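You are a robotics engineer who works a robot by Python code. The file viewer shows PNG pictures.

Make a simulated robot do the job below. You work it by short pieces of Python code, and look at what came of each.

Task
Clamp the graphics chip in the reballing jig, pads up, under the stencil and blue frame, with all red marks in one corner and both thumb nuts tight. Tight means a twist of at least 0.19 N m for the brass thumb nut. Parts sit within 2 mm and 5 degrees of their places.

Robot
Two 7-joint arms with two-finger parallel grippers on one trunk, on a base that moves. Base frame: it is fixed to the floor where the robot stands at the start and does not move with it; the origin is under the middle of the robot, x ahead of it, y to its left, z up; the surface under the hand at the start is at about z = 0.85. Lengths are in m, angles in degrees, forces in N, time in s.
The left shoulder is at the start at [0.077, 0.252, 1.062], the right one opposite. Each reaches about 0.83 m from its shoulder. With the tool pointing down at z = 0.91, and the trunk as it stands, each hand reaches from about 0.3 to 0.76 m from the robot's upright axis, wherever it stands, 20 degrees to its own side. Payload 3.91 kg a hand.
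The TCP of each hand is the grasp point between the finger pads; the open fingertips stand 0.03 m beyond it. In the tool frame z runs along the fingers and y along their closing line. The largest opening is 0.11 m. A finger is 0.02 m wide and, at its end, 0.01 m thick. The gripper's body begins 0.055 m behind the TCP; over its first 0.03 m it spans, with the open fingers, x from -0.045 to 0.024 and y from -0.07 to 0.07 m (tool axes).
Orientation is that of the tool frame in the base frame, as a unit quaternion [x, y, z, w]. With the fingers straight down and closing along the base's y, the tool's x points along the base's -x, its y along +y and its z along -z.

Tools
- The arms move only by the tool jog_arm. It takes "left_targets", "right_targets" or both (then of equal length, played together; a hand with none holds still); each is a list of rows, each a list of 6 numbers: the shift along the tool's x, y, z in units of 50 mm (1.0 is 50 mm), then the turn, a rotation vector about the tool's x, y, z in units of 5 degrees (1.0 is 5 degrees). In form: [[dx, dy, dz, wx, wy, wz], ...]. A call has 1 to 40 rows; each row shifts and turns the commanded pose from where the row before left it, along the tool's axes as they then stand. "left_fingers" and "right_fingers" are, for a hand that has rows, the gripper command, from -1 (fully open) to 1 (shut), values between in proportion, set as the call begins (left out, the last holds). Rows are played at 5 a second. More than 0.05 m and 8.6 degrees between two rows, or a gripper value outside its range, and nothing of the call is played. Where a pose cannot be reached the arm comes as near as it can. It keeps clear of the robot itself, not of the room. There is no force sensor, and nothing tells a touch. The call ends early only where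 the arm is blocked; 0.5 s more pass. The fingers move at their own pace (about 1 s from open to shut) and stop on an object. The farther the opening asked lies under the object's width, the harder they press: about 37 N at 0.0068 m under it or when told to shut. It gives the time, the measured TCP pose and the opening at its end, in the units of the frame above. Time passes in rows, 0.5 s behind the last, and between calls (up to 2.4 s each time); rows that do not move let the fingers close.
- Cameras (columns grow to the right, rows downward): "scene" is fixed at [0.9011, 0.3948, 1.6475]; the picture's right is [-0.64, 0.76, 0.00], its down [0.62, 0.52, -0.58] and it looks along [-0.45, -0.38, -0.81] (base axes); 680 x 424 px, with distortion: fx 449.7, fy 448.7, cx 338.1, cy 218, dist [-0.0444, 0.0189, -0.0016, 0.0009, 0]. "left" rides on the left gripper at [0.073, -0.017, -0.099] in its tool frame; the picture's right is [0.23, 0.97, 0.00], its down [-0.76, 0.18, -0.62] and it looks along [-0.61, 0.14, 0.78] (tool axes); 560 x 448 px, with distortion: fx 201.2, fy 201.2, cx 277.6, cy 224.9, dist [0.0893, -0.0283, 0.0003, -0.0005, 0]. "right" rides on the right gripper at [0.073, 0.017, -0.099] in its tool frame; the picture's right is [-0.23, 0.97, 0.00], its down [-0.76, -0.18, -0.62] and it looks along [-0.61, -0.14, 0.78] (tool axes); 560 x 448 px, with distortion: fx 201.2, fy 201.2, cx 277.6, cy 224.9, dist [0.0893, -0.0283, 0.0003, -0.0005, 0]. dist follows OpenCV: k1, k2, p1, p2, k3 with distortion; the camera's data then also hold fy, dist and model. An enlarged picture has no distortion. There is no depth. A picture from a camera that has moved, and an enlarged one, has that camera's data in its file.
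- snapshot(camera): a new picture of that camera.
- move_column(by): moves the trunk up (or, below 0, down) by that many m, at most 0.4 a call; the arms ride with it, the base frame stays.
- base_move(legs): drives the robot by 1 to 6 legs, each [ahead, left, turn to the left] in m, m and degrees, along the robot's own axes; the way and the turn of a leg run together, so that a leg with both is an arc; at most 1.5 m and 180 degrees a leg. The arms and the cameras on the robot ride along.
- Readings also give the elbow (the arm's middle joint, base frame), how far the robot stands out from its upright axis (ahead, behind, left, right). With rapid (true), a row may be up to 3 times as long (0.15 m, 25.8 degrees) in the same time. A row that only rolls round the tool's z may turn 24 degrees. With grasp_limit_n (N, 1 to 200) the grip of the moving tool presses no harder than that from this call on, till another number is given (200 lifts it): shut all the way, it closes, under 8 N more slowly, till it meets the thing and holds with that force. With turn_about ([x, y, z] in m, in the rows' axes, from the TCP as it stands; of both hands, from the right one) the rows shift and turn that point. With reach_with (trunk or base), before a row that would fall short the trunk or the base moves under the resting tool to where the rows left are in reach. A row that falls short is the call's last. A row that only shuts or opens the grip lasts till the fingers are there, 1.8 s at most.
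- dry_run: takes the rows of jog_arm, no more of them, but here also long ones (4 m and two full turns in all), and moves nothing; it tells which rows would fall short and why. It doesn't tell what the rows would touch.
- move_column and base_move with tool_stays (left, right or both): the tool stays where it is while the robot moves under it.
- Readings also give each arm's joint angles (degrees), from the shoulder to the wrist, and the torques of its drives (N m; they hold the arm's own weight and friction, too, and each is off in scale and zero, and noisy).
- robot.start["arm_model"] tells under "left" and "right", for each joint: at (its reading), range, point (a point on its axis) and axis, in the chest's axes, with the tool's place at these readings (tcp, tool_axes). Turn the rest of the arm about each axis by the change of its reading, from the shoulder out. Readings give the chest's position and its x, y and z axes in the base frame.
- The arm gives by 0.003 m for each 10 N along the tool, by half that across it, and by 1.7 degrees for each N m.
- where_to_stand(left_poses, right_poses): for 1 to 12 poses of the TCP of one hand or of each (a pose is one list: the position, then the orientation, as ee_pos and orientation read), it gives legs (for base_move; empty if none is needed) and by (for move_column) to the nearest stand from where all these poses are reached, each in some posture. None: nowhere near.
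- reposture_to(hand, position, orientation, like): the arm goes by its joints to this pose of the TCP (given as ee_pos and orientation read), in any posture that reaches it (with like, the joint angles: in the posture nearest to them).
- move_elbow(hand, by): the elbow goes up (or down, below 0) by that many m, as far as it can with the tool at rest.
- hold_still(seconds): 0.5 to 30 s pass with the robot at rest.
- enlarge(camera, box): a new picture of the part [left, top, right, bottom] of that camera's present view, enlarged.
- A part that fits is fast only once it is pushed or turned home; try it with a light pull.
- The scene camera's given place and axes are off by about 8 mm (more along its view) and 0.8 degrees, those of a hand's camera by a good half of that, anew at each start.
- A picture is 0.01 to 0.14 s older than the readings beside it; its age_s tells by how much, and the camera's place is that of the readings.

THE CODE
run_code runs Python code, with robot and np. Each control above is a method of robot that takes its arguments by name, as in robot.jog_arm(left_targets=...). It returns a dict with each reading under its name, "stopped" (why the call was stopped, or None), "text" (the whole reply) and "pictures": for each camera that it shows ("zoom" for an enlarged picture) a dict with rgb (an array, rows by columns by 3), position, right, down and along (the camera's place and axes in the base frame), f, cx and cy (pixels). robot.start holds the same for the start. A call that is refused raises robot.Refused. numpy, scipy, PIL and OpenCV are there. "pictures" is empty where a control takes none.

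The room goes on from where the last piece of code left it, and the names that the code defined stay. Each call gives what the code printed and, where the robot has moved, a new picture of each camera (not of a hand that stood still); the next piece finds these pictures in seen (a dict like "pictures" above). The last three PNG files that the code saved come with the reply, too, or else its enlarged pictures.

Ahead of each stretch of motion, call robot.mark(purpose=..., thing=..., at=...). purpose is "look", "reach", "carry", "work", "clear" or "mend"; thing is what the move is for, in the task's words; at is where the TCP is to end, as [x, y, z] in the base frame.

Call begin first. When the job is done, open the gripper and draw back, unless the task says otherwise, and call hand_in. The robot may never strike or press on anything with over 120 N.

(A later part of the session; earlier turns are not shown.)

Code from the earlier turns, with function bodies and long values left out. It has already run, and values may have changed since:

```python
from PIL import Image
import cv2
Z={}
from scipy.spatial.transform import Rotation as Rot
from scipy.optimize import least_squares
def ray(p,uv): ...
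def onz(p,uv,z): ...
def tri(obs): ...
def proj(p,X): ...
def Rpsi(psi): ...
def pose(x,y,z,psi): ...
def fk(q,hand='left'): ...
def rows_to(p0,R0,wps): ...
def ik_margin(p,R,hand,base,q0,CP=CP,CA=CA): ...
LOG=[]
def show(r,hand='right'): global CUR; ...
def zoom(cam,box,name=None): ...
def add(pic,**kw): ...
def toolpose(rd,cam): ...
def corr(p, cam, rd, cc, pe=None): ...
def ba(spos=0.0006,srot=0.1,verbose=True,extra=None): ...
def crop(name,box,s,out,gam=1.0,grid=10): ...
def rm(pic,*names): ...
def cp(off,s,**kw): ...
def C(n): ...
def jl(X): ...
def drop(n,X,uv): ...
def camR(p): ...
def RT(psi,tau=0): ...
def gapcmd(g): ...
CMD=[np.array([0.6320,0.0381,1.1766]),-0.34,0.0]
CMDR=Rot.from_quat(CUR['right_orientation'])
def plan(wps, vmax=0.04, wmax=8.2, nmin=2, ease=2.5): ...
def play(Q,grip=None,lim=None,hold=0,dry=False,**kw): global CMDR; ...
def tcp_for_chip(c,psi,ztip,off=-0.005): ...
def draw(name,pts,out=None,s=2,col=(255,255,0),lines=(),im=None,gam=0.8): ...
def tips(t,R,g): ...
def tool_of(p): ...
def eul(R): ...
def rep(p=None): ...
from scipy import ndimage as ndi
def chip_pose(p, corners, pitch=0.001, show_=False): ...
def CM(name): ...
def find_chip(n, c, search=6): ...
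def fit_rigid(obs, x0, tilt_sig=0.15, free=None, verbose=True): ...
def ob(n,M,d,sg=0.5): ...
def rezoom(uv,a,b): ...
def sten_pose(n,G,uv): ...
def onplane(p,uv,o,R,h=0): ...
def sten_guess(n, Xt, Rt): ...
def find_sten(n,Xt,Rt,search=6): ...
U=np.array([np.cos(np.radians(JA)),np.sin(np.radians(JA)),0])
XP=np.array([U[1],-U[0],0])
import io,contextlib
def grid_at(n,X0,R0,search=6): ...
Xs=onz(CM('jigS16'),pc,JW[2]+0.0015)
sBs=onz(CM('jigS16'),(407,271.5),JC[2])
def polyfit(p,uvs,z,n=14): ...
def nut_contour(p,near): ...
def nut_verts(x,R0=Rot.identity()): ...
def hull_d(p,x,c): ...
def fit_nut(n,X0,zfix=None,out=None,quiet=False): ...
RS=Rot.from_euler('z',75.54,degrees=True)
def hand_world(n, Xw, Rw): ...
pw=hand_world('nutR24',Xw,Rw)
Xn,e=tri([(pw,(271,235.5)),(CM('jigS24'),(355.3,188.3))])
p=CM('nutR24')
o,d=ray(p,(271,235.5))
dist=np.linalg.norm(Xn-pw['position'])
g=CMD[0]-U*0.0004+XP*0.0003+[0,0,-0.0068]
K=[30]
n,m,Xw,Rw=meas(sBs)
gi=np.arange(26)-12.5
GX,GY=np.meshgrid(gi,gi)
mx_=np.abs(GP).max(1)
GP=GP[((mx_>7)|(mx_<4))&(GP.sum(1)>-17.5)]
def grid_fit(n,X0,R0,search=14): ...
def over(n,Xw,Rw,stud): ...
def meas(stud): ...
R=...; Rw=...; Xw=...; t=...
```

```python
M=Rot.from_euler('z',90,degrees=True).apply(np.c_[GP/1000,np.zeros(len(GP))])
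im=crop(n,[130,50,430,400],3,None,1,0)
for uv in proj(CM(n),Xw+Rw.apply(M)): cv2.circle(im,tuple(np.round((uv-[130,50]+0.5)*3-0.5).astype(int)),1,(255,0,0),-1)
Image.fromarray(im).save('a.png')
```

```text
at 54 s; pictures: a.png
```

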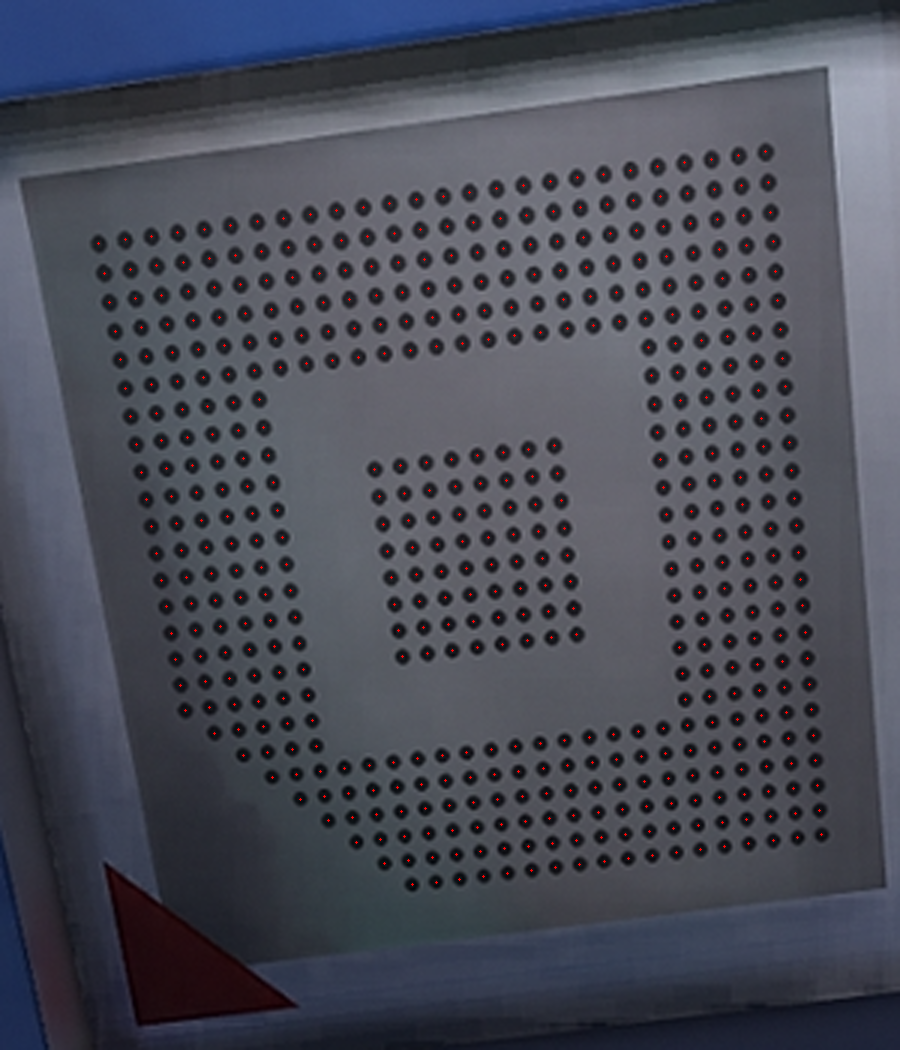

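```python
import inspect
def grid_fit(n,X0,R0,search=14):
    p=CM(n);Rz=Rot.from_euler('z',90,degrees=True);M=Rz.apply(np.c_[GP/1000,np.zeros(len(GP))])
    pit=p['f']*0.001/((X0-p['position'])@p['along'])
    im=255-p['rgb'].astype(float).mean(2);g=ndi.gaussian_filter(im,0.17*pit)-ndi.gaussian_filter(im,0.4*pit)
    best=None
    for sc in(-0.002,0,0.002):
        v=X0-p['position'];uv=proj(p,X0+v/np.linalg.norm(v)*sc+R0.apply(M))
        for dx in np.arange(-search,search+.1,1):
            for dy in np.arange(-search,search+.1,1):
                k=np.clip(ndi.map_coordinates(g,[uv[:,1]+dy,uv[:,0]+dx],order=1),-8,8).sum()
                if best is None or k>best[0]:best=(k,uv+[dx,dy])
    uv=best[1];ys,xs=np.nonzero((g==ndi.maximum_filter(g,3))&(g>1.5));ok=(xs>1)&(ys>1)&(xs<g.shape[1]-2)&(ys<g.shape[0]-2);xs,ys=xs[ok],ys[ok]
    pk=np.c_[xs+0.5*(g[ys,xs-1]-g[ys,xs+1])/(g[ys,xs-1]-2*g[ys,xs]+g[ys,xs+1]),ys+0.5*(g[ys-1,xs]-g[ys+1,xs])/(g[ys-1,xs]-2*g[ys,xs]+g[ys+1,xs])]
    from scipy.spatial import cKDTree
    T=cKDTree(pk);x=np.r_[X0,R0.as_euler('ZYX',degrees=True)[0],0,0]
    for th in(2,1.2,0.6,0.4):
        d,i=T.query(uv);ok=d<th
        f=lambda x:np.r_[((proj(p,x[:3]+Rot.from_euler('ZYX',x[3:],degrees=True).apply(M[ok]))-pk[i[ok]])/0.1).ravel(),x[4:]/0.12]
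        s=least_squares(f,x,x_scale=[1e-3]*3+[1]*3,loss='soft_l1');x=s.x
        uv=proj(p,x[:3]+Rot.from_euler('ZYX',x[3:],degrees=True).apply(M))
    return x[:3],Rot.from_euler('ZYX',x[3:],degrees=True),(int(ok.sum()),round(float(np.sqrt((s.fun[:-2]**2).mean())*0.1),2))
t,R=tool_of(Z[n]);Xw,Rw,q=grid_fit(n,t-U*0.038-[0,0,0.0515],RS);print(q,over(n,Xw,Rw,sBs))
g=CMD[0]+U*0.0002+[0,0,-0.0025]
robot.mark(purpose='carry',thing='brass thumb nut',at=list(map(float,g)))
r=play(plan([(g,CMD[1],0)],vmax=0.002));n,m,o=meas(sBs)
t,R=tool_of(Z[m]);x=fit_nut(m,t-[0,0,0.0212],zfix=t[2]-0.0212,out='a.png')
```

```text
(508, 0.04) (array([-0.3496, -0.0274, 11.5041]), np.float64(81.89570994940672))
t 55.1 stopped None pos [0.5828, 0.1836, 0.926] psi/tilt [81.72  0.07 -0.09] gap 0.0227 
  q [127.6, 5.1, -85.9, 107.3, -83.5, 92.9, -159.4] tau [14.04, 0.41, 6.03, -2.07, 0.01, 0.04, 0.05] chest [0.2704, 0.1306, 1.0747]
  rows 4 cmd [0.5822 0.1845 0.9235] 82.0 0.0
  grid (508, 0.04) | grip point over the stud top [-0.35  0.08  9.57] psi 81.88 cmd z 0.9235
  (grow -8.24px) nut [0.5826 0.1859 0.9038] vertex 23.3 med 2.59 in tool [-1.83 -0.99 21.2 ] flat-vs-fingers -7.1
at 55 s; pictures: scene, a.png
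```

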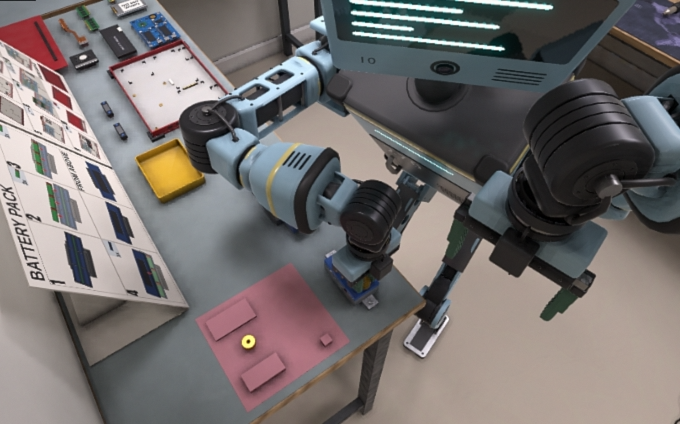

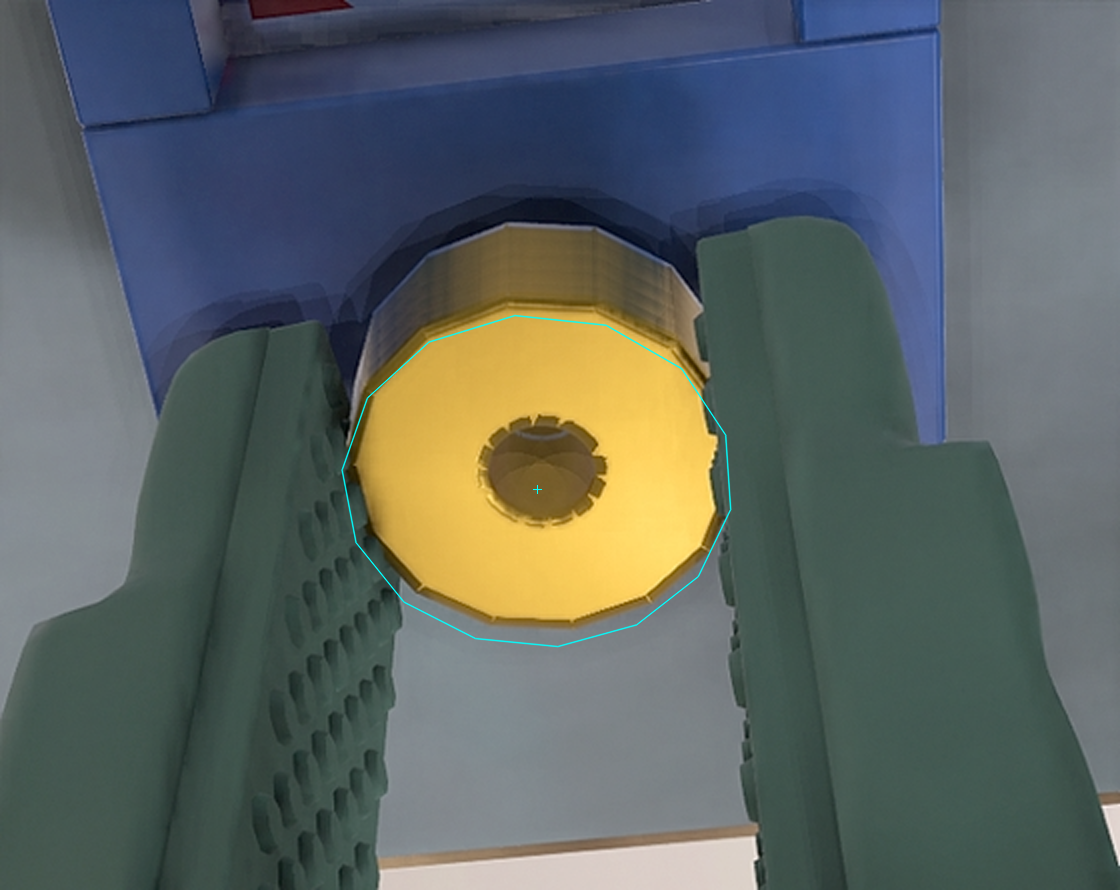

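```python
g=CMD[0]+U*0.0001+[0,0,-0.001]
robot.mark(purpose='work',thing='brass thumb nut',at=list(map(float,g)))
r=play(plan([(g,CMD[1],0)],vmax=0.002));n,m,o=meas(sBs)
crop(m,[130,90,430,340],3,'a.png',0.8);
```

```text
t 55.8 stopped None pos [0.5827, 0.1836, 0.926] psi/tilt [81.72  0.07 -0.09] gap 0.0227 
  q [127.6, 5.1, -85.9, 107.3, -83.6, 92.9, -159.4] tau [14.29, -0.18, 5.49, -1.81, 0.12, 0.07, 0.05] chest [0.2703, 0.1306, 1.0747]
  rows 3 cmd [0.5822 0.1846 0.9225] 82.0 0.0
  grid (508, 0.04) | grip point over the stud top [-0.35  0.09  9.56] psi 81.87 cmd z 0.9225
at 56 s; pictures: scene, a.png
```

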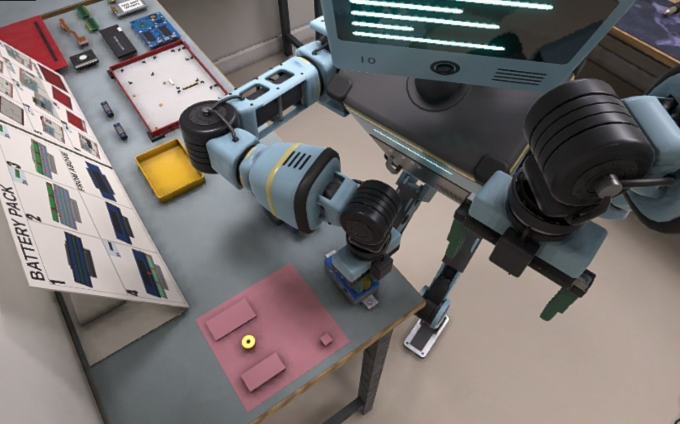

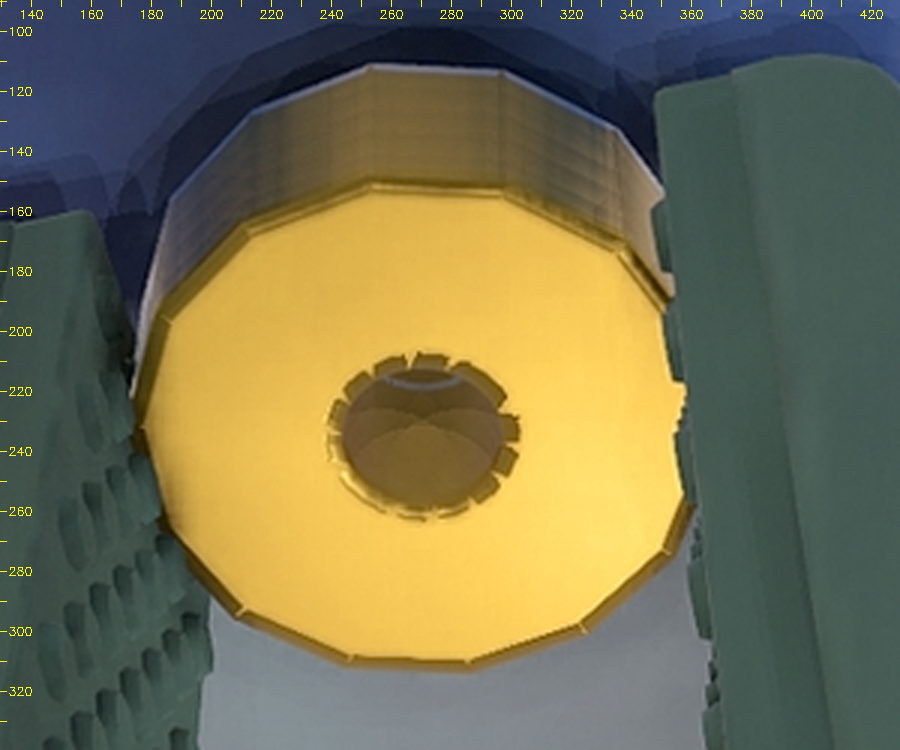

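```python
def roll_rows(deg,wmax=23.5,ease=2.0):
    n=1
    while True:
        k=np.arange(n)+0.5;w=np.minimum(1,np.minimum(k,n-k)/ease) if n>2 else np.ones(n)
        if w.sum()*wmax>=abs(deg):break
        n+=1
    return w/w.sum()*deg
def roll(deg,grip=None,lim=None,wmax=23.5,dry=False,pre=[]):
    # deg>0: clockwise seen from above
    global CMDR
    rows=list(pre)+[[0,0,0,0,0,float(a/5)] for a in roll_rows(deg,wmax)]
    if dry: print(len(rows),robot.dry_run(right_targets=rows)['text']);return
    a=dict(right_targets=rows)
    if grip is not None:a['right_fingers']=grip
    if lim is not None:a['grasp_limit_n']=lim
    r=robot.jog_arm(**a)
    for w in pre: CMD[0]=CMD[0]+CMDR.apply(np.array(w[:3])*0.05)
    CMD[1]-=deg;CMDR=RT(CMD[1],0);show(r);print('  rows',len(rows),'cmd',CMD[0],round(CMD[1],2))
    if r['stopped'] or 'short' in r['text']: print(r['text'])
    return r
STK=12*360/14
roll(STK,dry=True)
robot.mark(purpose='work',thing='brass thumb nut',at=list(map(float,CMD[0])))
r=roll(STK);n,m,o=meas(sBs)
crop(m,[130,90,430,340],3,'a.png',0.8);
```

```text
16 every row is in reach
t 59.4 stopped None pos [0.5828, 0.1839, 0.922] psi/tilt [133.69  -0.05  -0.11] gap 0.0227 
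  q [150.0, 2.9, -105.8, 107.4, -66.4, 69.6, 142.5] tau [16.07, 2.84, 6.65, -4.91, 0.1, -0.04, 0.08] chest [0.2712, 0.1309, 1.0716]
  rows 16 cmd [0.5822 0.1846 0.9225] -226.57
  grid (508, 0.05) | grip point over the stud top [-0.22 -0.33  6.92] psi 134.36 cmd z 0.9225
at 59 s; pictures: scene, right, a.png
```

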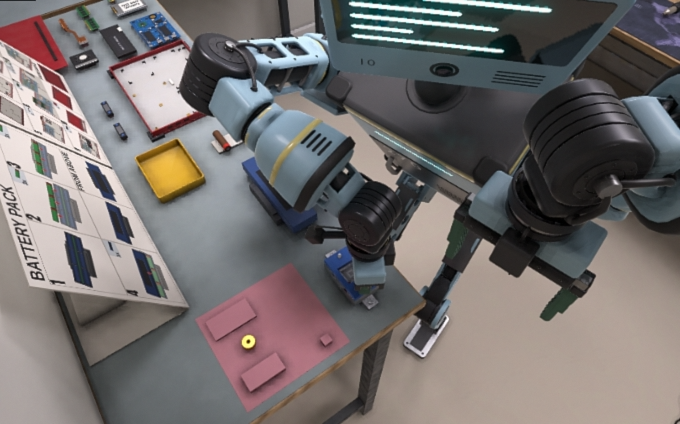

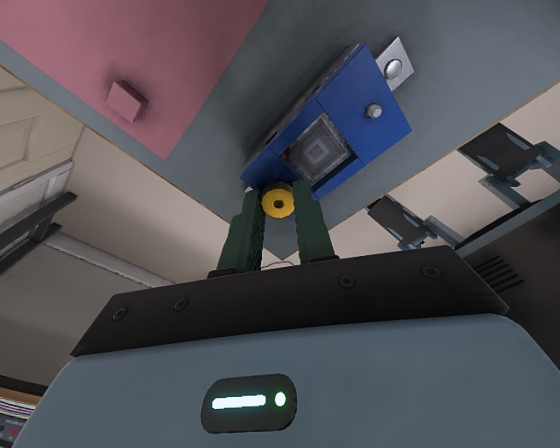

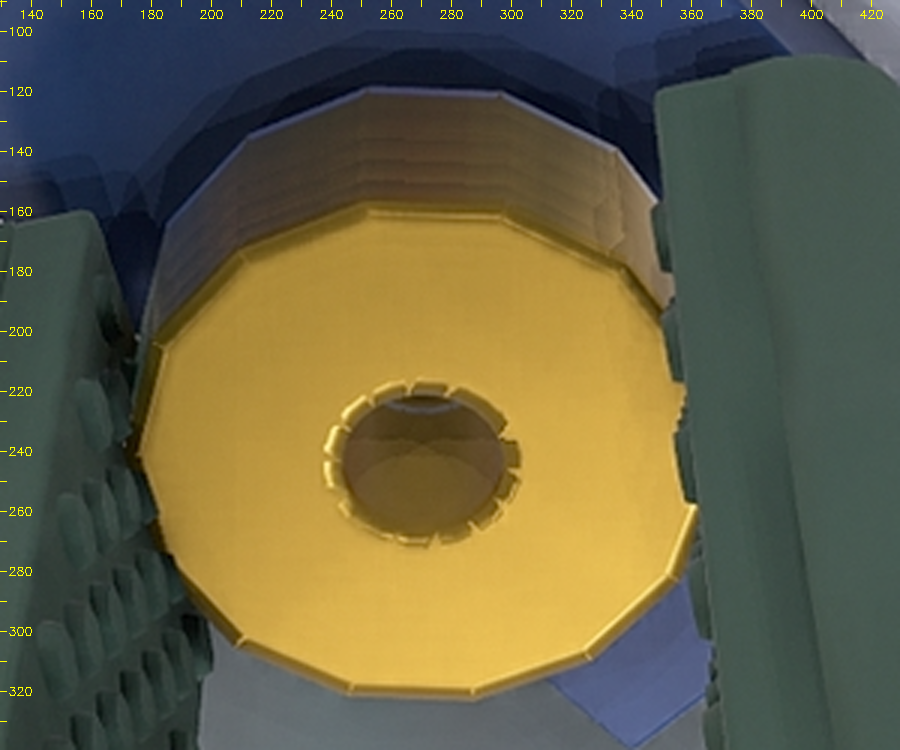

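```python
def hole_uv(m,guess=(271,238)):
    im=Z[m]['rgb'].astype(float);v=ndi.gaussian_filter(im[...,0],0.7)
    c=np.array(guess,float)
    # start: centre of the darkest 24 px disc near the guess
    k=np.zeros((49,55));yy,xx=np.mgrid[-24:25,-27:28];k[(xx/26)**2+(yy/22)**2<1]=1
    f=cv2.filter2D(v,-1,k/k.sum());x0,y0=int(c[0])-18,int(c[1])-28;w=f[y0:y0+57,x0:x0+37];j=np.unravel_index(w.argmin(),w.shape);c=np.array([x0+j[1],y0+j[0]],float)
    return c
def nut_z(n,m,stud,uv=None):
    t,R=tool_of(Z[n]);X0=t-U*0.038*(1 if stud is sBs else -1)+R.apply([-0.0004,-0.0005,0]);X0[2]=0.8758+(t[2]-ZCMD[n]-0.0008)
    Xw,Rw,q=grid_fit(n,X0,RS);pw=hand_world(m,Xw,Rw);uv=hole_uv(m) if uv is None else uv
    o,d=ray(pw,uv);k=((stud-o)[:2]@d[:2])/(d[:2]@d[:2]);X=o+k*d
    print('  bore',uv,'nut top over the stud top',(RS.inv().apply(X-stud)*1000).round(2),q);return (X[2]-stud[2])*1000
ZCMD={'win31':0.926,'win32':0.9235,'win33':0.9225,'win34':0.9225}
for k in(33,34):nut_z(f'win{k}',f'nut{k}',sBs)
robot.mark(purpose='work',thing='brass thumb nut',at=list(map(float,CMD[0])))
r=roll(-STK,grip=gapcmd(0.033),pre=[[0]*6,[0]*6]);n,m,o=meas(sBs);ZCMD[n]=CMD[0][2];nut_z(n,m,sBs)
crop(m,[100,70,460,360],3,'a.png',0.8);zoom('scene',[305,245,418,320],'jigS26');crop('jigS26',[300,150,440,290],6,'b.png',0.6);
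```

```text
bore [270. 233.] nut top over the stud top [0.01 0.11 8.47] (508, 0.04)
  bore [270. 243.] nut top over the stud top [ 0.   -0.    8.14] (508, 0.05)
t 63.6 stopped None pos [0.5827, 0.1839, 0.9225] psi/tilt [82.13 -0.09 -0.08] gap 0.0328 
  q [128.5, 5.2, -86.0, 107.4, -83.0, 92.5, -159.6] tau [15.34, -0.15, 6.81, -2.04, 0.11, 0.1, 0.05] chest [0.2725, 0.1305, 1.0702]
  rows 18 cmd [0.5822 0.1846 0.9225] 82.0
  grid (508, 0.04) | grip point over the stud top [-0.54 -0.13  7.18] psi 81.21 cmd z 0.9225
  bore [272. 241.] nut top over the stud top [0.02 0.12 7.72] (508, 0.04)
at 64 s; pictures: scene, right, a.png, b.png
```

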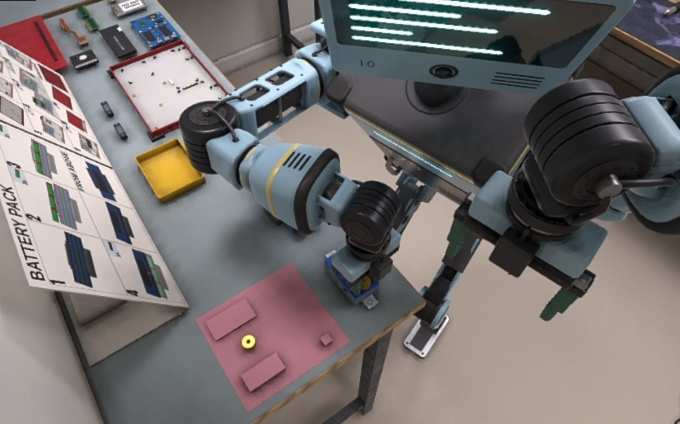

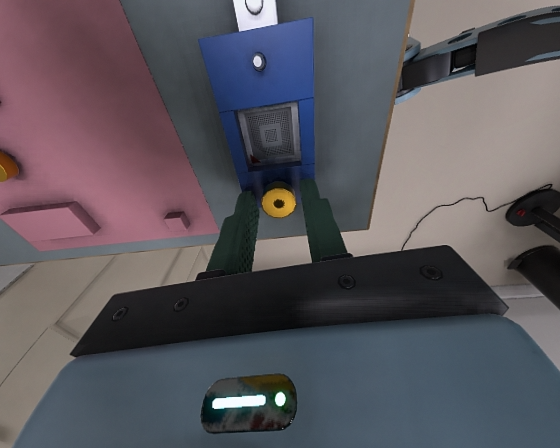

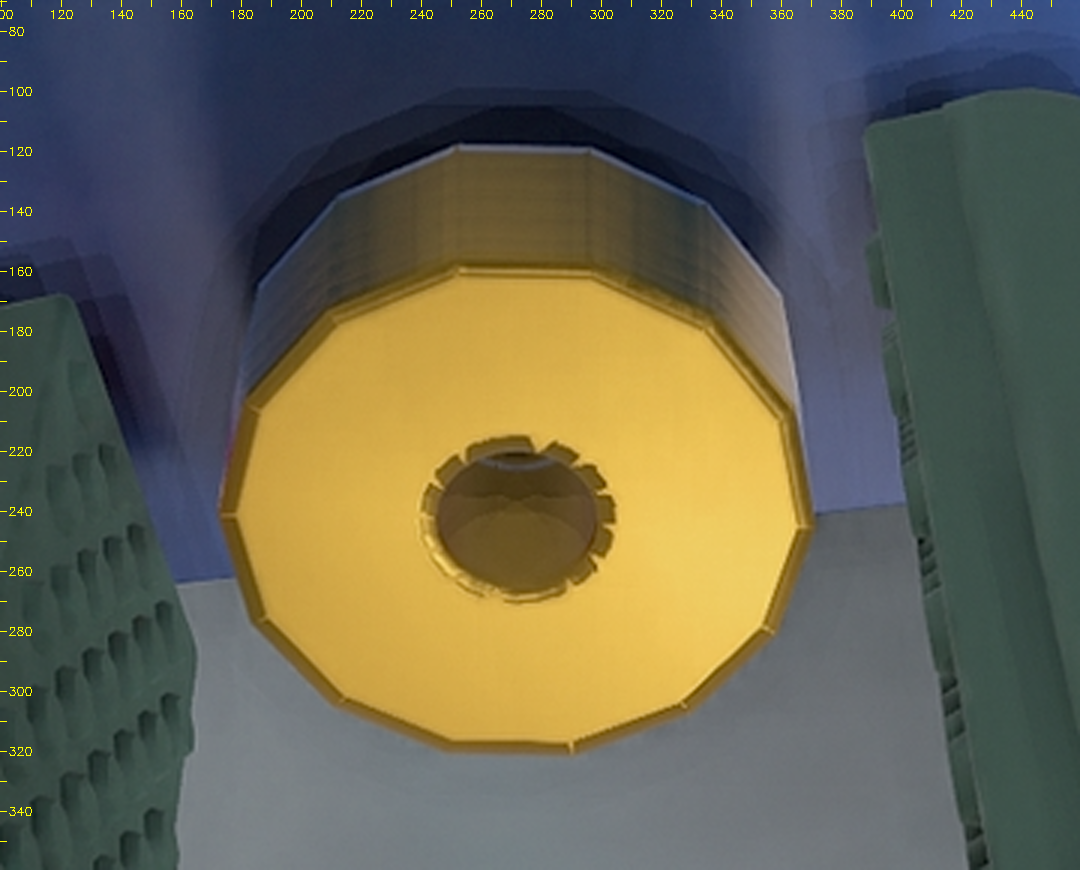

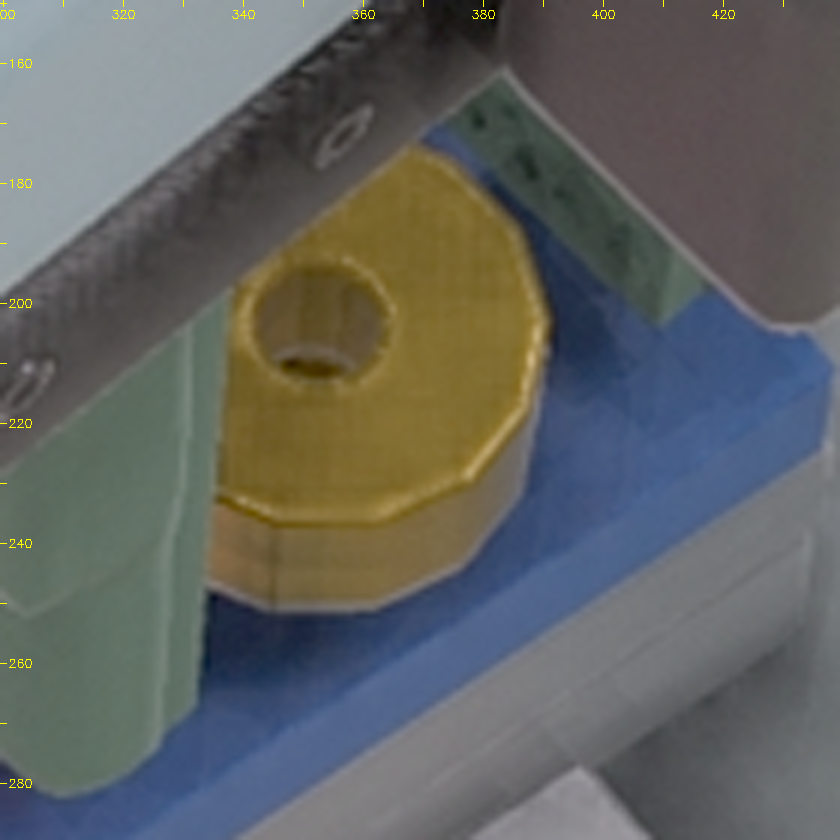

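```python
def grip(lim):
    r=robot.jog_arm(right_targets=[[0]*6],right_fingers=1,grasp_limit_n=lim);show(r);return r
def back(deg=STK,shift=(0,0,0)):
    d=list(map(float,CMDR.inv().apply(shift)/0.05))
    return roll(-deg,grip=gapcmd(0.033),pre=[[0]*6,d+[0,0,0]])
DOWN=[[0,0,0.0007/0.05,0,0,0]]
robot.mark(purpose='work',thing='brass thumb nut',at=list(map(float,CMD[0]-[0,0,0.0007])))
grip(10);r=roll(STK,pre=DOWN);n,m,o=meas(sBs);ZCMD[n]=CMD[0][2];nut_z(n,m,sBs)
a=crop(m,[130,90,430,340],2,None,0.8)
assert abs(r['right_joint torques'][6]-0.06)<0.13
r=back(shift=U*0.0002);n,m,o=meas(sBs);ZCMD[n]=CMD[0][2];zz=nut_z(n,m,sBs)
b=crop(m,[130,90,430,340],2,None,0.8)
assert zz>6.3
robot.mark(purpose='work',thing='brass thumb nut',at=list(map(float,CMD[0]-[0,0,0.0007])))
grip(10);r=roll(STK,pre=DOWN);n,m,o=meas(sBs);ZCMD[n]=CMD[0][2];nut_z(n,m,sBs)
c=crop(m,[130,90,430,340],2,None,0.8);Image.fromarray(np.hstack([a,b,c])).save('a.png')
```

```text
t 64.7 stopped None pos [0.5826, 0.184, 0.9225] psi/tilt [82.21  0.    0.  ] gap 0.0236 
  q [128.5, 5.2, -86.0, 107.4, -83.0, 92.5, -159.7] tau [15.42, 0.62, 6.92, -1.79, 0.12, 0.1, 0.11] chest [0.2725, 0.1305, 1.0702]
t 69.0 stopped None pos [0.5832, 0.1835, 0.921] psi/tilt [133.59  -0.2   -0.17] gap 0.023 
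  q [149.4, 3.1, -105.5, 107.5, -67.0, 69.9, 143.0] tau [16.89, 4.53, 8.24, -4.8, 0.15, 0.15, 0.04] chest [0.2713, 0.1314, 1.0711]
  rows 17 cmd [0.5822 0.1846 0.9218] -226.57
  grid (508, 0.05) | grip point over the stud top [-0.21 -0.34  5.42] psi 133.58 cmd z 0.9218
  bore [270. 245.] nut top over the stud top [ 0.01 -0.01  7.09] (508, 0.05)
t 73.8 stopped None pos [0.5832, 0.1836, 0.923] psi/tilt [81.97 -0.08  0.09] gap 0.0332 
  q [127.3, 5.2, -85.4, 107.4, -83.8, 93.2, -159.5] tau [15.25, 0.14, 6.36, -1.75, -0.01, 0.03, 0.09] chest [0.2711, 0.1313, 1.0712]
  rows 18 cmd [0.5823 0.1848 0.9218] 82.0
  grid (508, 0.04) | grip point over the stud top [-0.45 -0.14  7.52] psi 82.09 cmd z 0.9218
  bore [272. 236.] nut top over the stud top [0.02 0.13 7.03] (508, 0.04)
t 74.8 stopped None pos [0.5831, 0.1836, 0.9229] psi/tilt [81.97 -0.08  0.09] gap 0.0234 
  q [127.2, 5.2, -85.4, 107.4, -83.9, 93.2, -159.5] tau [15.61, 0.35, 6.71, -1.92, 0.19, 0.02, 0.03] chest [0.2711, 0.1313, 1.0712]
t 78.6 stopped None pos [0.5827, 0.1836, 0.9207] psi/tilt [133.33  -0.2   -0.17] gap 0.0234 
  q [148.2, 3.5, -104.0, 107.4, -68.0, 71.6, 143.7] tau [15.3, 2.59, 5.95, -4.3, 0.03, 0.0, 0.04] chest [0.2707, 0.1307, 1.0699]
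  rows 17 cmd [0.5823 0.1848 0.9211] -226.57
  grid (508, 0.05) | grip point over the stud top [-0.22 -0.31  5.69] psi 133.97 cmd z 0.9211
  bore [270. 240.] nut top over the stud top [-0.01  0.01  6.23] (508, 0.05)
at 79 s; pictures: scene, right, a.png
```

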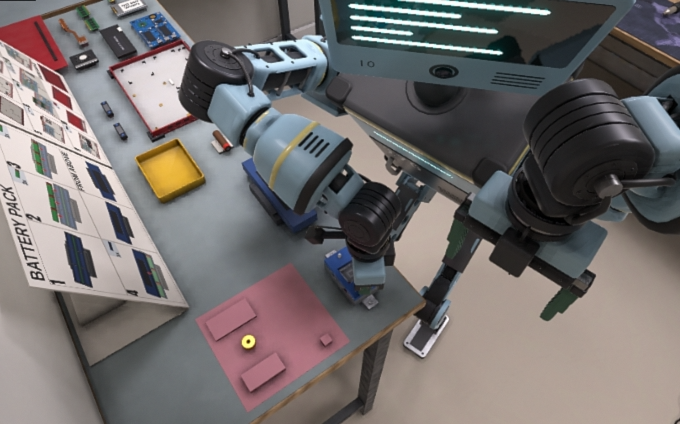

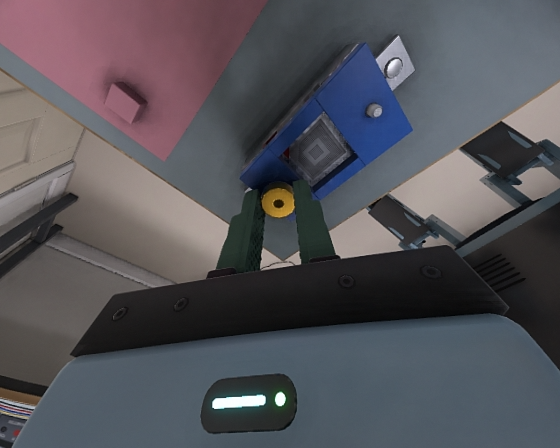

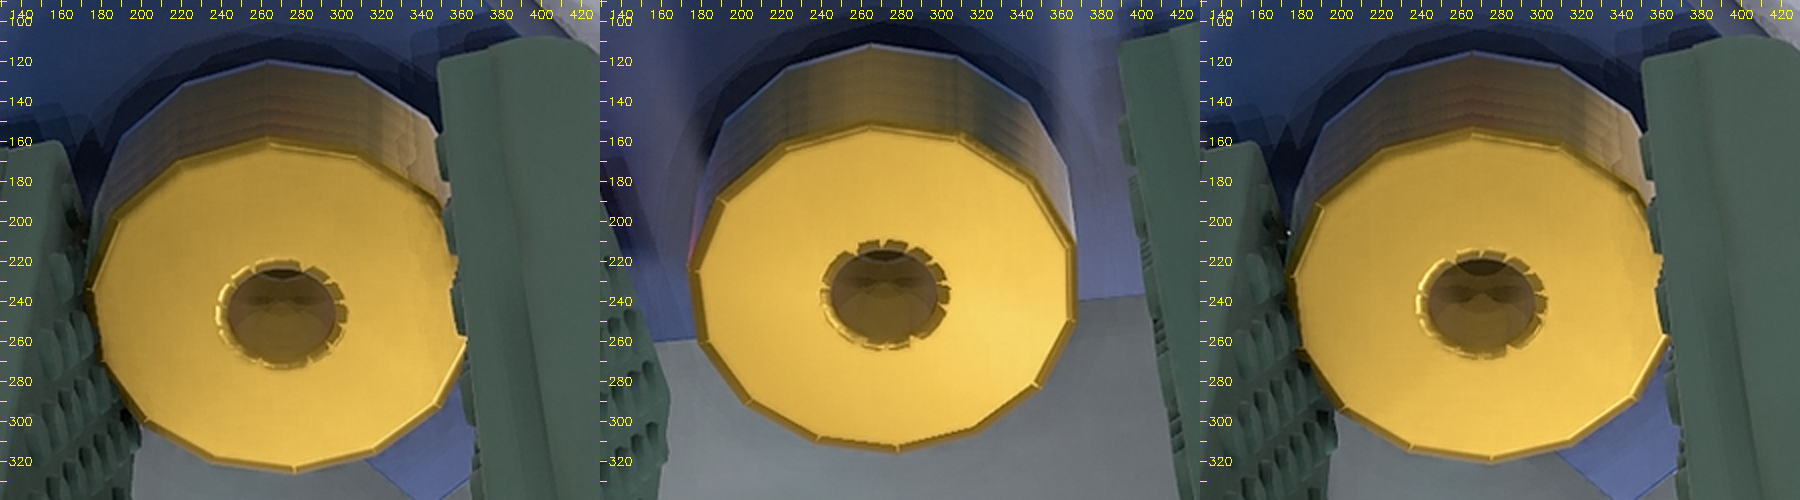

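```python
def tau7(k=6):
    return [l['right_joint torques'][6] for l in LOG[-k:]]
base7=np.array([l['right_joint torques'][6] for l in LOG]);print('free wrist torque',base7.mean().round(3),base7.std().round(3))
r=back();n,m,o=meas(sBs);ZCMD[n]=CMD[0][2];zz=nut_z(n,m,sBs)
a=crop(m,[130,90,430,340],2,None,0.8)
robot.mark(purpose='work',thing='brass thumb nut',at=list(map(float,CMD[0]-[0,0,0.0007])))
grip(10);r=roll(STK/2,pre=DOWN);zoom('right',[230,160,330,240],'tmp');b=crop('tmp',[130,90,430,340],2,None,0.8)
ims=[a,b]
if abs(r['right_joint torques'][6]-base7.mean())<0.1:
    r=roll(STK/2);n,m,o=meas(sBs);ZCMD[n]=CMD[0][2];nut_z(n,m,sBs);ims.append(crop(m,[130,90,430,340],2,None,0.8))
Image.fromarray(np.hstack(ims)).save('a.png')
```

```text
free wrist torque 0.057 0.033
t 82.8 stopped None pos [0.5826, 0.1836, 0.9209] psi/tilt [82.13 -0.09 -0.08] gap 0.0335 
  q [127.7, 5.3, -86.2, 107.5, -83.6, 92.4, -159.7] tau [15.82, -0.48, 6.76, -2.12, 0.05, -0.04, 0.08] chest [0.2701, 0.1305, 1.0715]
  rows 18 cmd [0.5823 0.1848 0.9211] 82.0
  grid (508, 0.04) | grip point over the stud top [-0.75 -0.35  6.01] psi 82.08 cmd z 0.9211
  bore [274. 240.] nut top over the stud top [0.02 0.13 6.03] (508, 0.04)
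t 83.8 stopped None pos [0.5825, 0.1837, 0.9209] psi/tilt [82.13 -0.09 -0.08] gap 0.024 
  q [127.7, 5.3, -86.2, 107.5, -83.6, 92.3, -159.7] tau [15.67, -0.1, 6.7, -2.34, 0.14, 0.12, 0.05] chest [0.2701, 0.1305, 1.0715]
t 86.4 stopped None pos [0.5829, 0.1846, 0.9212] psi/tilt [-72.5    0.09  -0.07] gap 0.023 
  q [135.5, 5.2, -92.4, 107.3, -78.0, 85.0, -6.2] tau [15.32, 0.94, 6.99, -2.63, 0.07, 0.16, 0.02] chest [0.2709, 0.1316, 1.0669]
  rows 10 cmd [0.5823 0.1848 0.9204] -72.29
t 88.8 stopped None pos [0.5843, 0.1832, 0.9203] psi/tilt [133.33   0.26   0.01] gap 0.023 
  q [147.2, 3.4, -103.5, 107.4, -69.0, 72.4, 144.2] tau [15.83, 2.01, 7.57, -3.81, 0.42, -0.22, 0.15] chest [0.271, 0.13, 1.0714]
  rows 9 cmd [0.5823 0.1848 0.9204] -226.57
  grid (508, 0.05) | grip point over the stud top [-0.27 -0.41  4.9 ] psi 133.57 cmd z 0.9204
  bore [271. 241.] nut top over the stud top [-0.07  0.07  5.51] (508, 0.05)
at 89 s; pictures: scene, a.png
```

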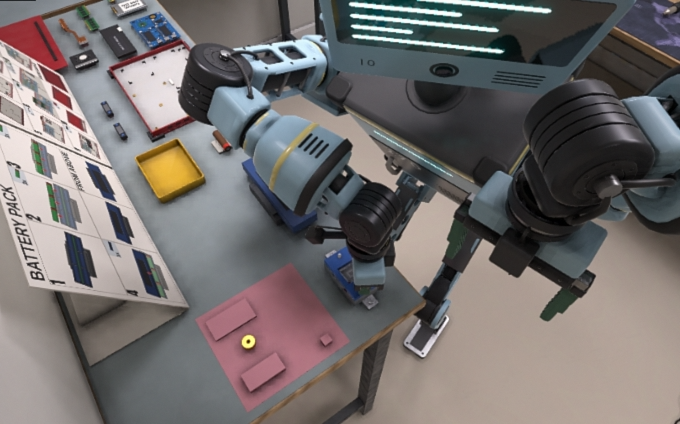

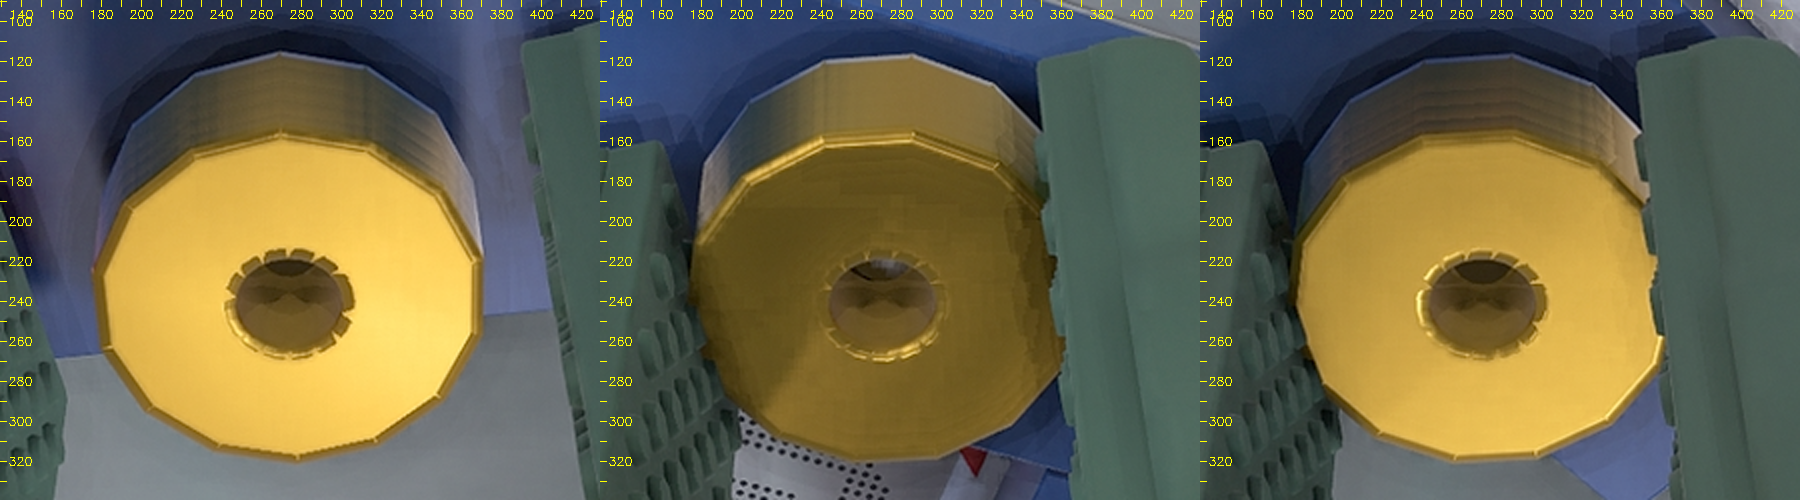

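```python
def avg_tau(k=5):
    T=[]
    for i in range(k):
        r=robot.hold_still(seconds=0.5);T.append(r['right_joint torques'])
    T=np.array(T);print('tau7',T[:,6],'mean',T.mean(0).round(2),'q7',r['right_joint angles'][6]);return T[:,6].mean()
avg_tau(4)
Image.fromarray(np.hstack([crop(k,[225,195,320,285],6,None,0.8,0) for k in['nut38','tmp','nut39']])).save('a.png');print(K)
```

```text
tau7 [-0.01  0.06  0.05  0.03] mean [15.69  2.02  7.71 -4.14  0.38 -0.4   0.03] q7 144.1
[40]
at 91 s; pictures: scene, a.png
```

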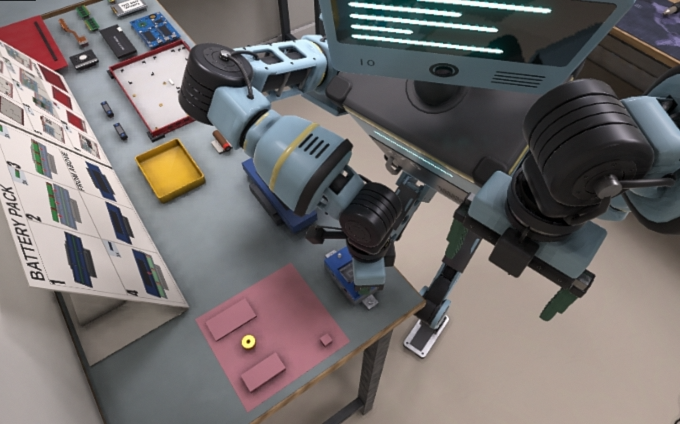

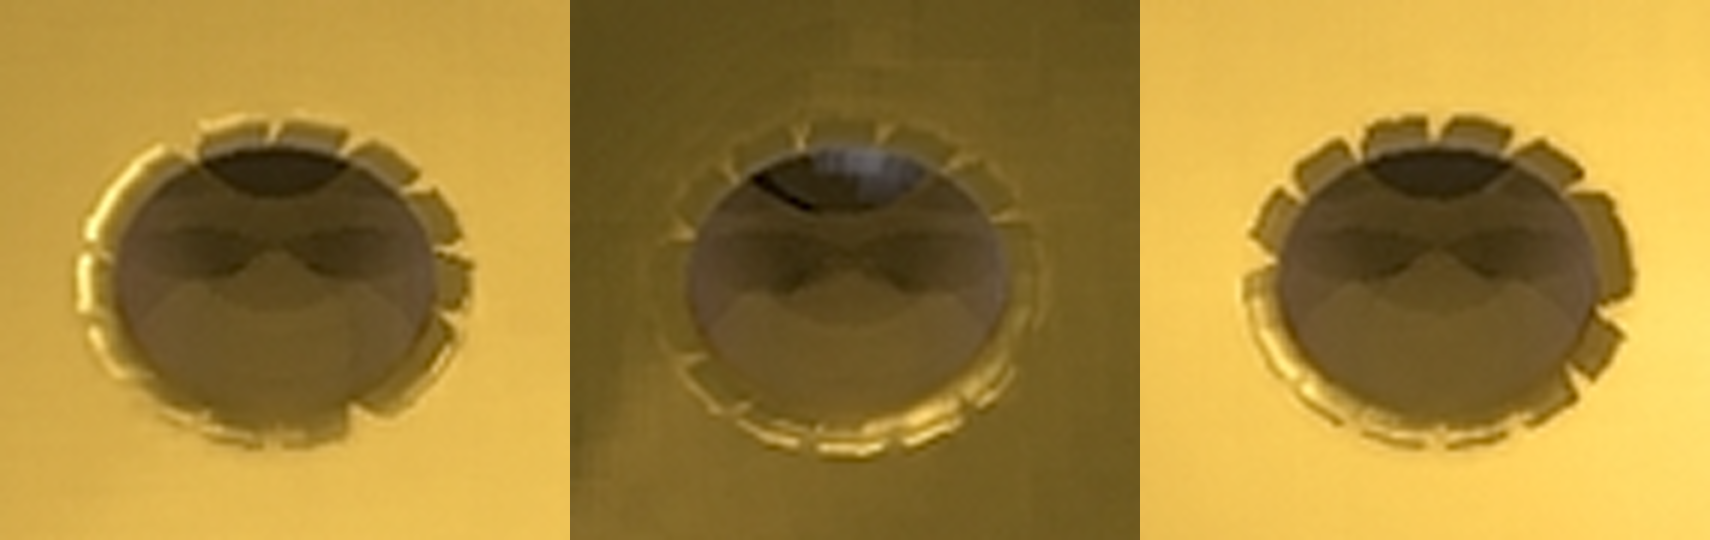

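```python
Image.fromarray(np.hstack([crop(k,[225,195,320,285],6,None,0.8,0) for k in['nut39','tmp','nut40']])).save('a.png')
Image.fromarray(np.hstack([crop(k,[225,195,320,285],4,None,0.8,0) for k in['nut33','nut34','nut35','nut36']])).save('b.png')
```

```text
at 91 s; pictures: a.png, b.png
```

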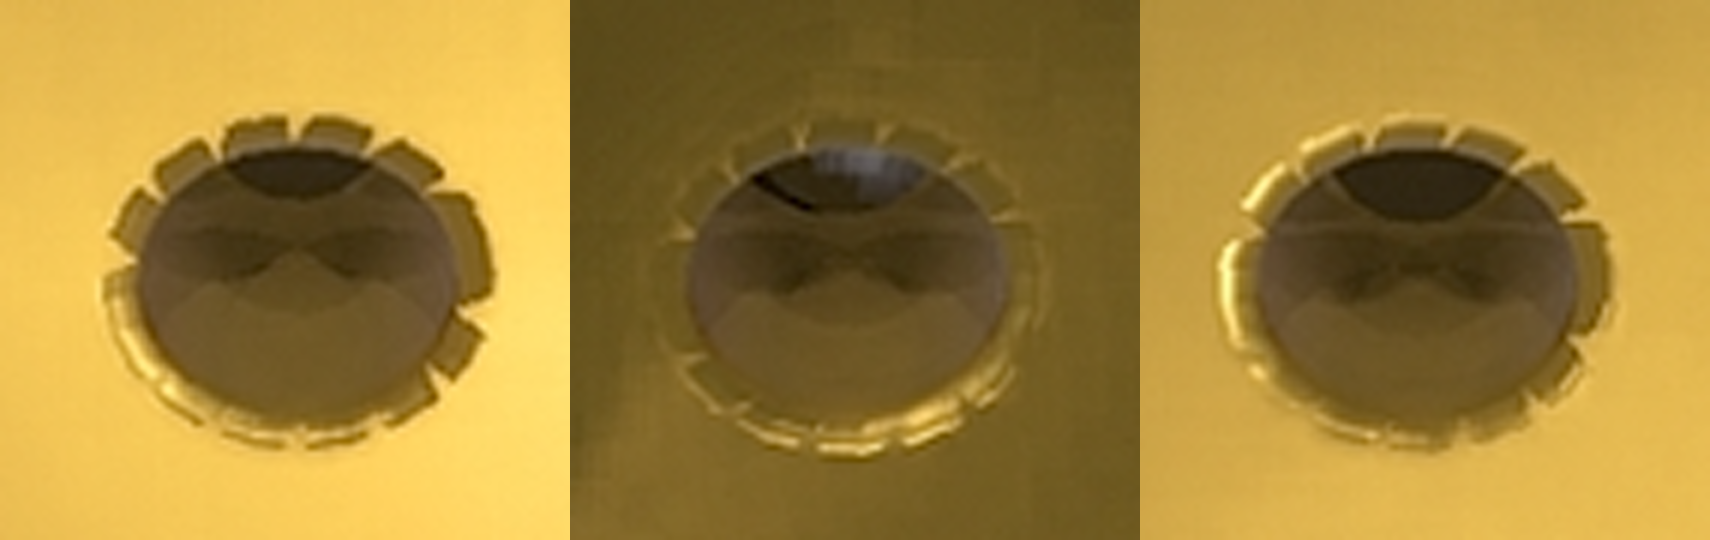

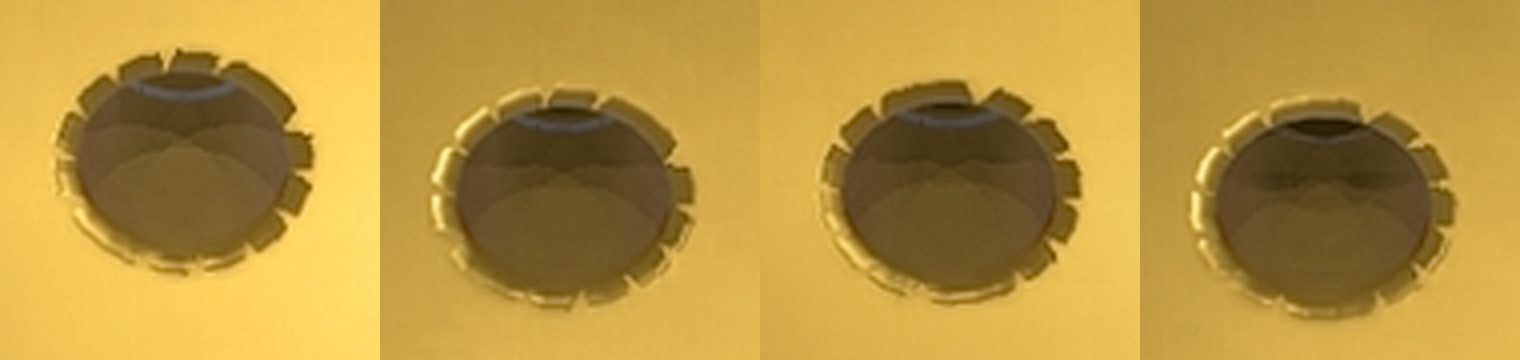

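```python
r=back(shift=U*0.0002);n,m,o=meas(sBs);ZCMD[n]=CMD[0][2];zz=nut_z(n,m,sBs)
robot.mark(purpose='work',thing='brass thumb nut',at=list(map(float,CMD[0]-[0,0,0.0004])))
grip(10);zoom('right',[230,160,330,240],'t0')
r=roll(STK/3,pre=[[0,0,0.0004/0.05,0,0,0]]);zoom('right',[230,160,330,240],'t1')
def cmp(*ks): Image.fromarray(np.hstack([crop(k,[170,135,375,330],3,None,0.8,0) for k in ks])).save('a.png')
cmp(m,'t0','t1')
```

```text
t 94.9 stopped None pos [0.5839, 0.1837, 0.9206] psi/tilt [82.13  0.    0.  ] gap 0.0325 
  q [127.2, 5.1, -85.8, 107.3, -83.9, 92.9, -159.7] tau [15.62, 0.88, 6.38, -1.71, -0.03, -0.01, 0.15] chest [0.2714, 0.1308, 1.0716]
  rows 18 cmd [0.5823 0.185  0.9204] 82.0
  grid (508, 0.04) | grip point over the stud top [ 0.34 -0.01  5.43] psi 82.04 cmd z 0.9204
  bore [271. 232.] nut top over the stud top [0.03 0.22 5.22] (508, 0.04)
t 95.8 stopped None pos [0.5841, 0.1836, 0.9205] psi/tilt [82.13  0.09  0.08] gap 0.0236 
  q [127.2, 5.1, -85.8, 107.3, -83.9, 92.9, -159.8] tau [15.62, 0.42, 6.76, -2.11, 0.24, 0.05, 0.02] chest [0.2715, 0.1307, 1.0716]
t 97.9 stopped None pos [0.5842, 0.1834, 0.9202] psi/tilt [-20.98  -0.13  -0.09] gap 0.0234 
  q [131.2, 5.3, -89.8, 107.4, -81.2, 88.3, -57.2] tau [15.6, 1.5, 7.11, -1.96, 0.13, 0.13, 0.08] chest [0.2714, 0.1304, 1.0734]
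  rows 8 cmd [0.5823 0.185  0.92  ] -20.86
at 98 s; pictures: scene, right, a.png
```

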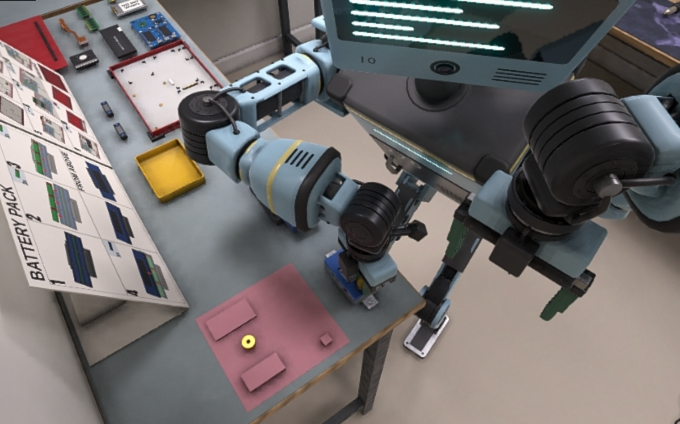

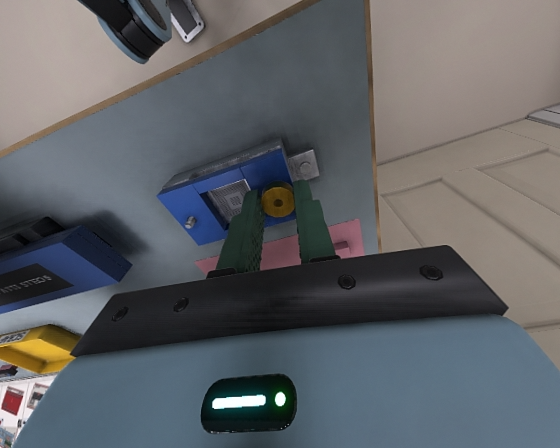

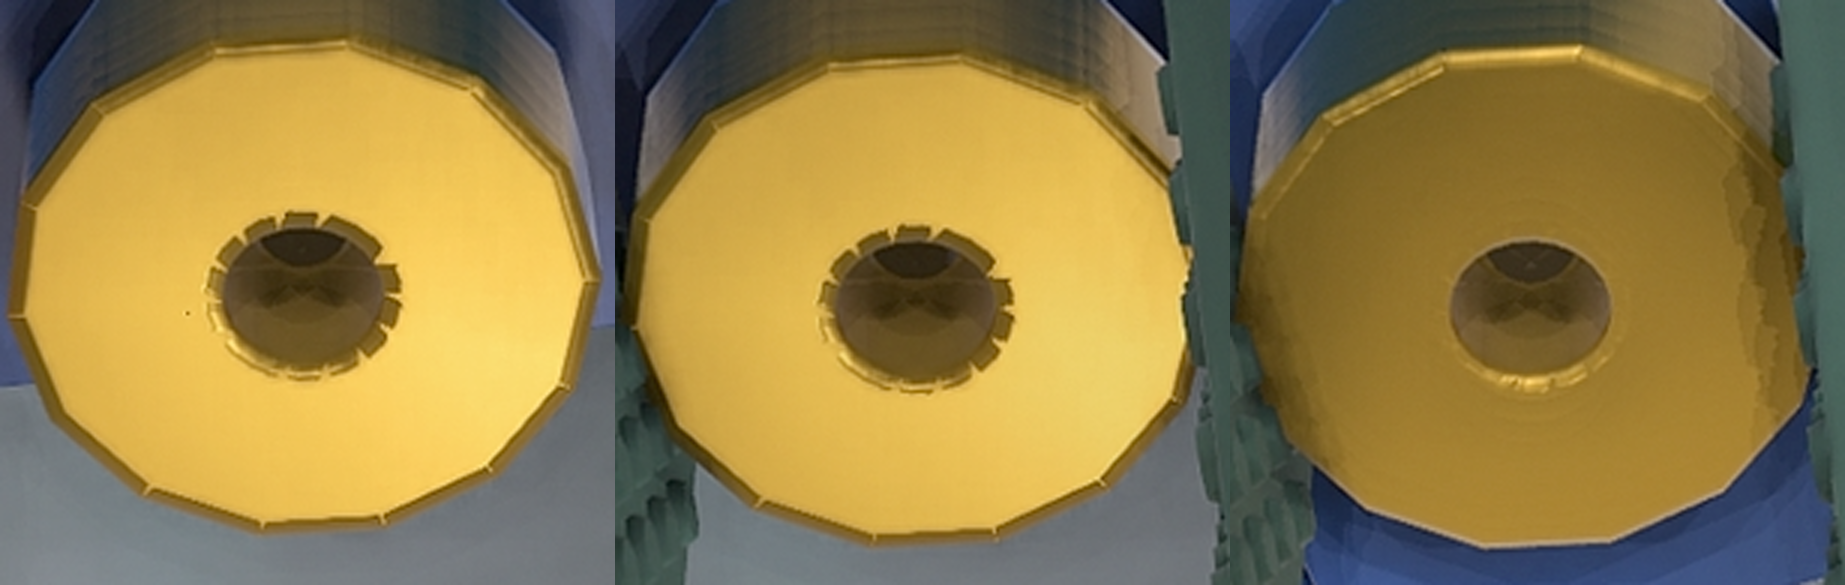

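```python
r=roll(STK/3);zoom('right',[230,160,330,240],'t2');cmp('t0','t1','t2')
```

```text
t 99.6 stopped None pos [0.584, 0.1833, 0.9199] psi/tilt [-123.54    0.      0.  ] gap 0.024 
  q [138.3, 5.1, -95.2, 107.4, -75.9, 81.8, 44.0] tau [15.59, 2.29, 6.4, -2.94, 0.17, -0.09, 0.18] chest [0.2709, 0.1307, 1.0691]
  rows 7 cmd [0.5823 0.185  0.92  ] -123.71
at 100 s; pictures: scene, right, a.png
```

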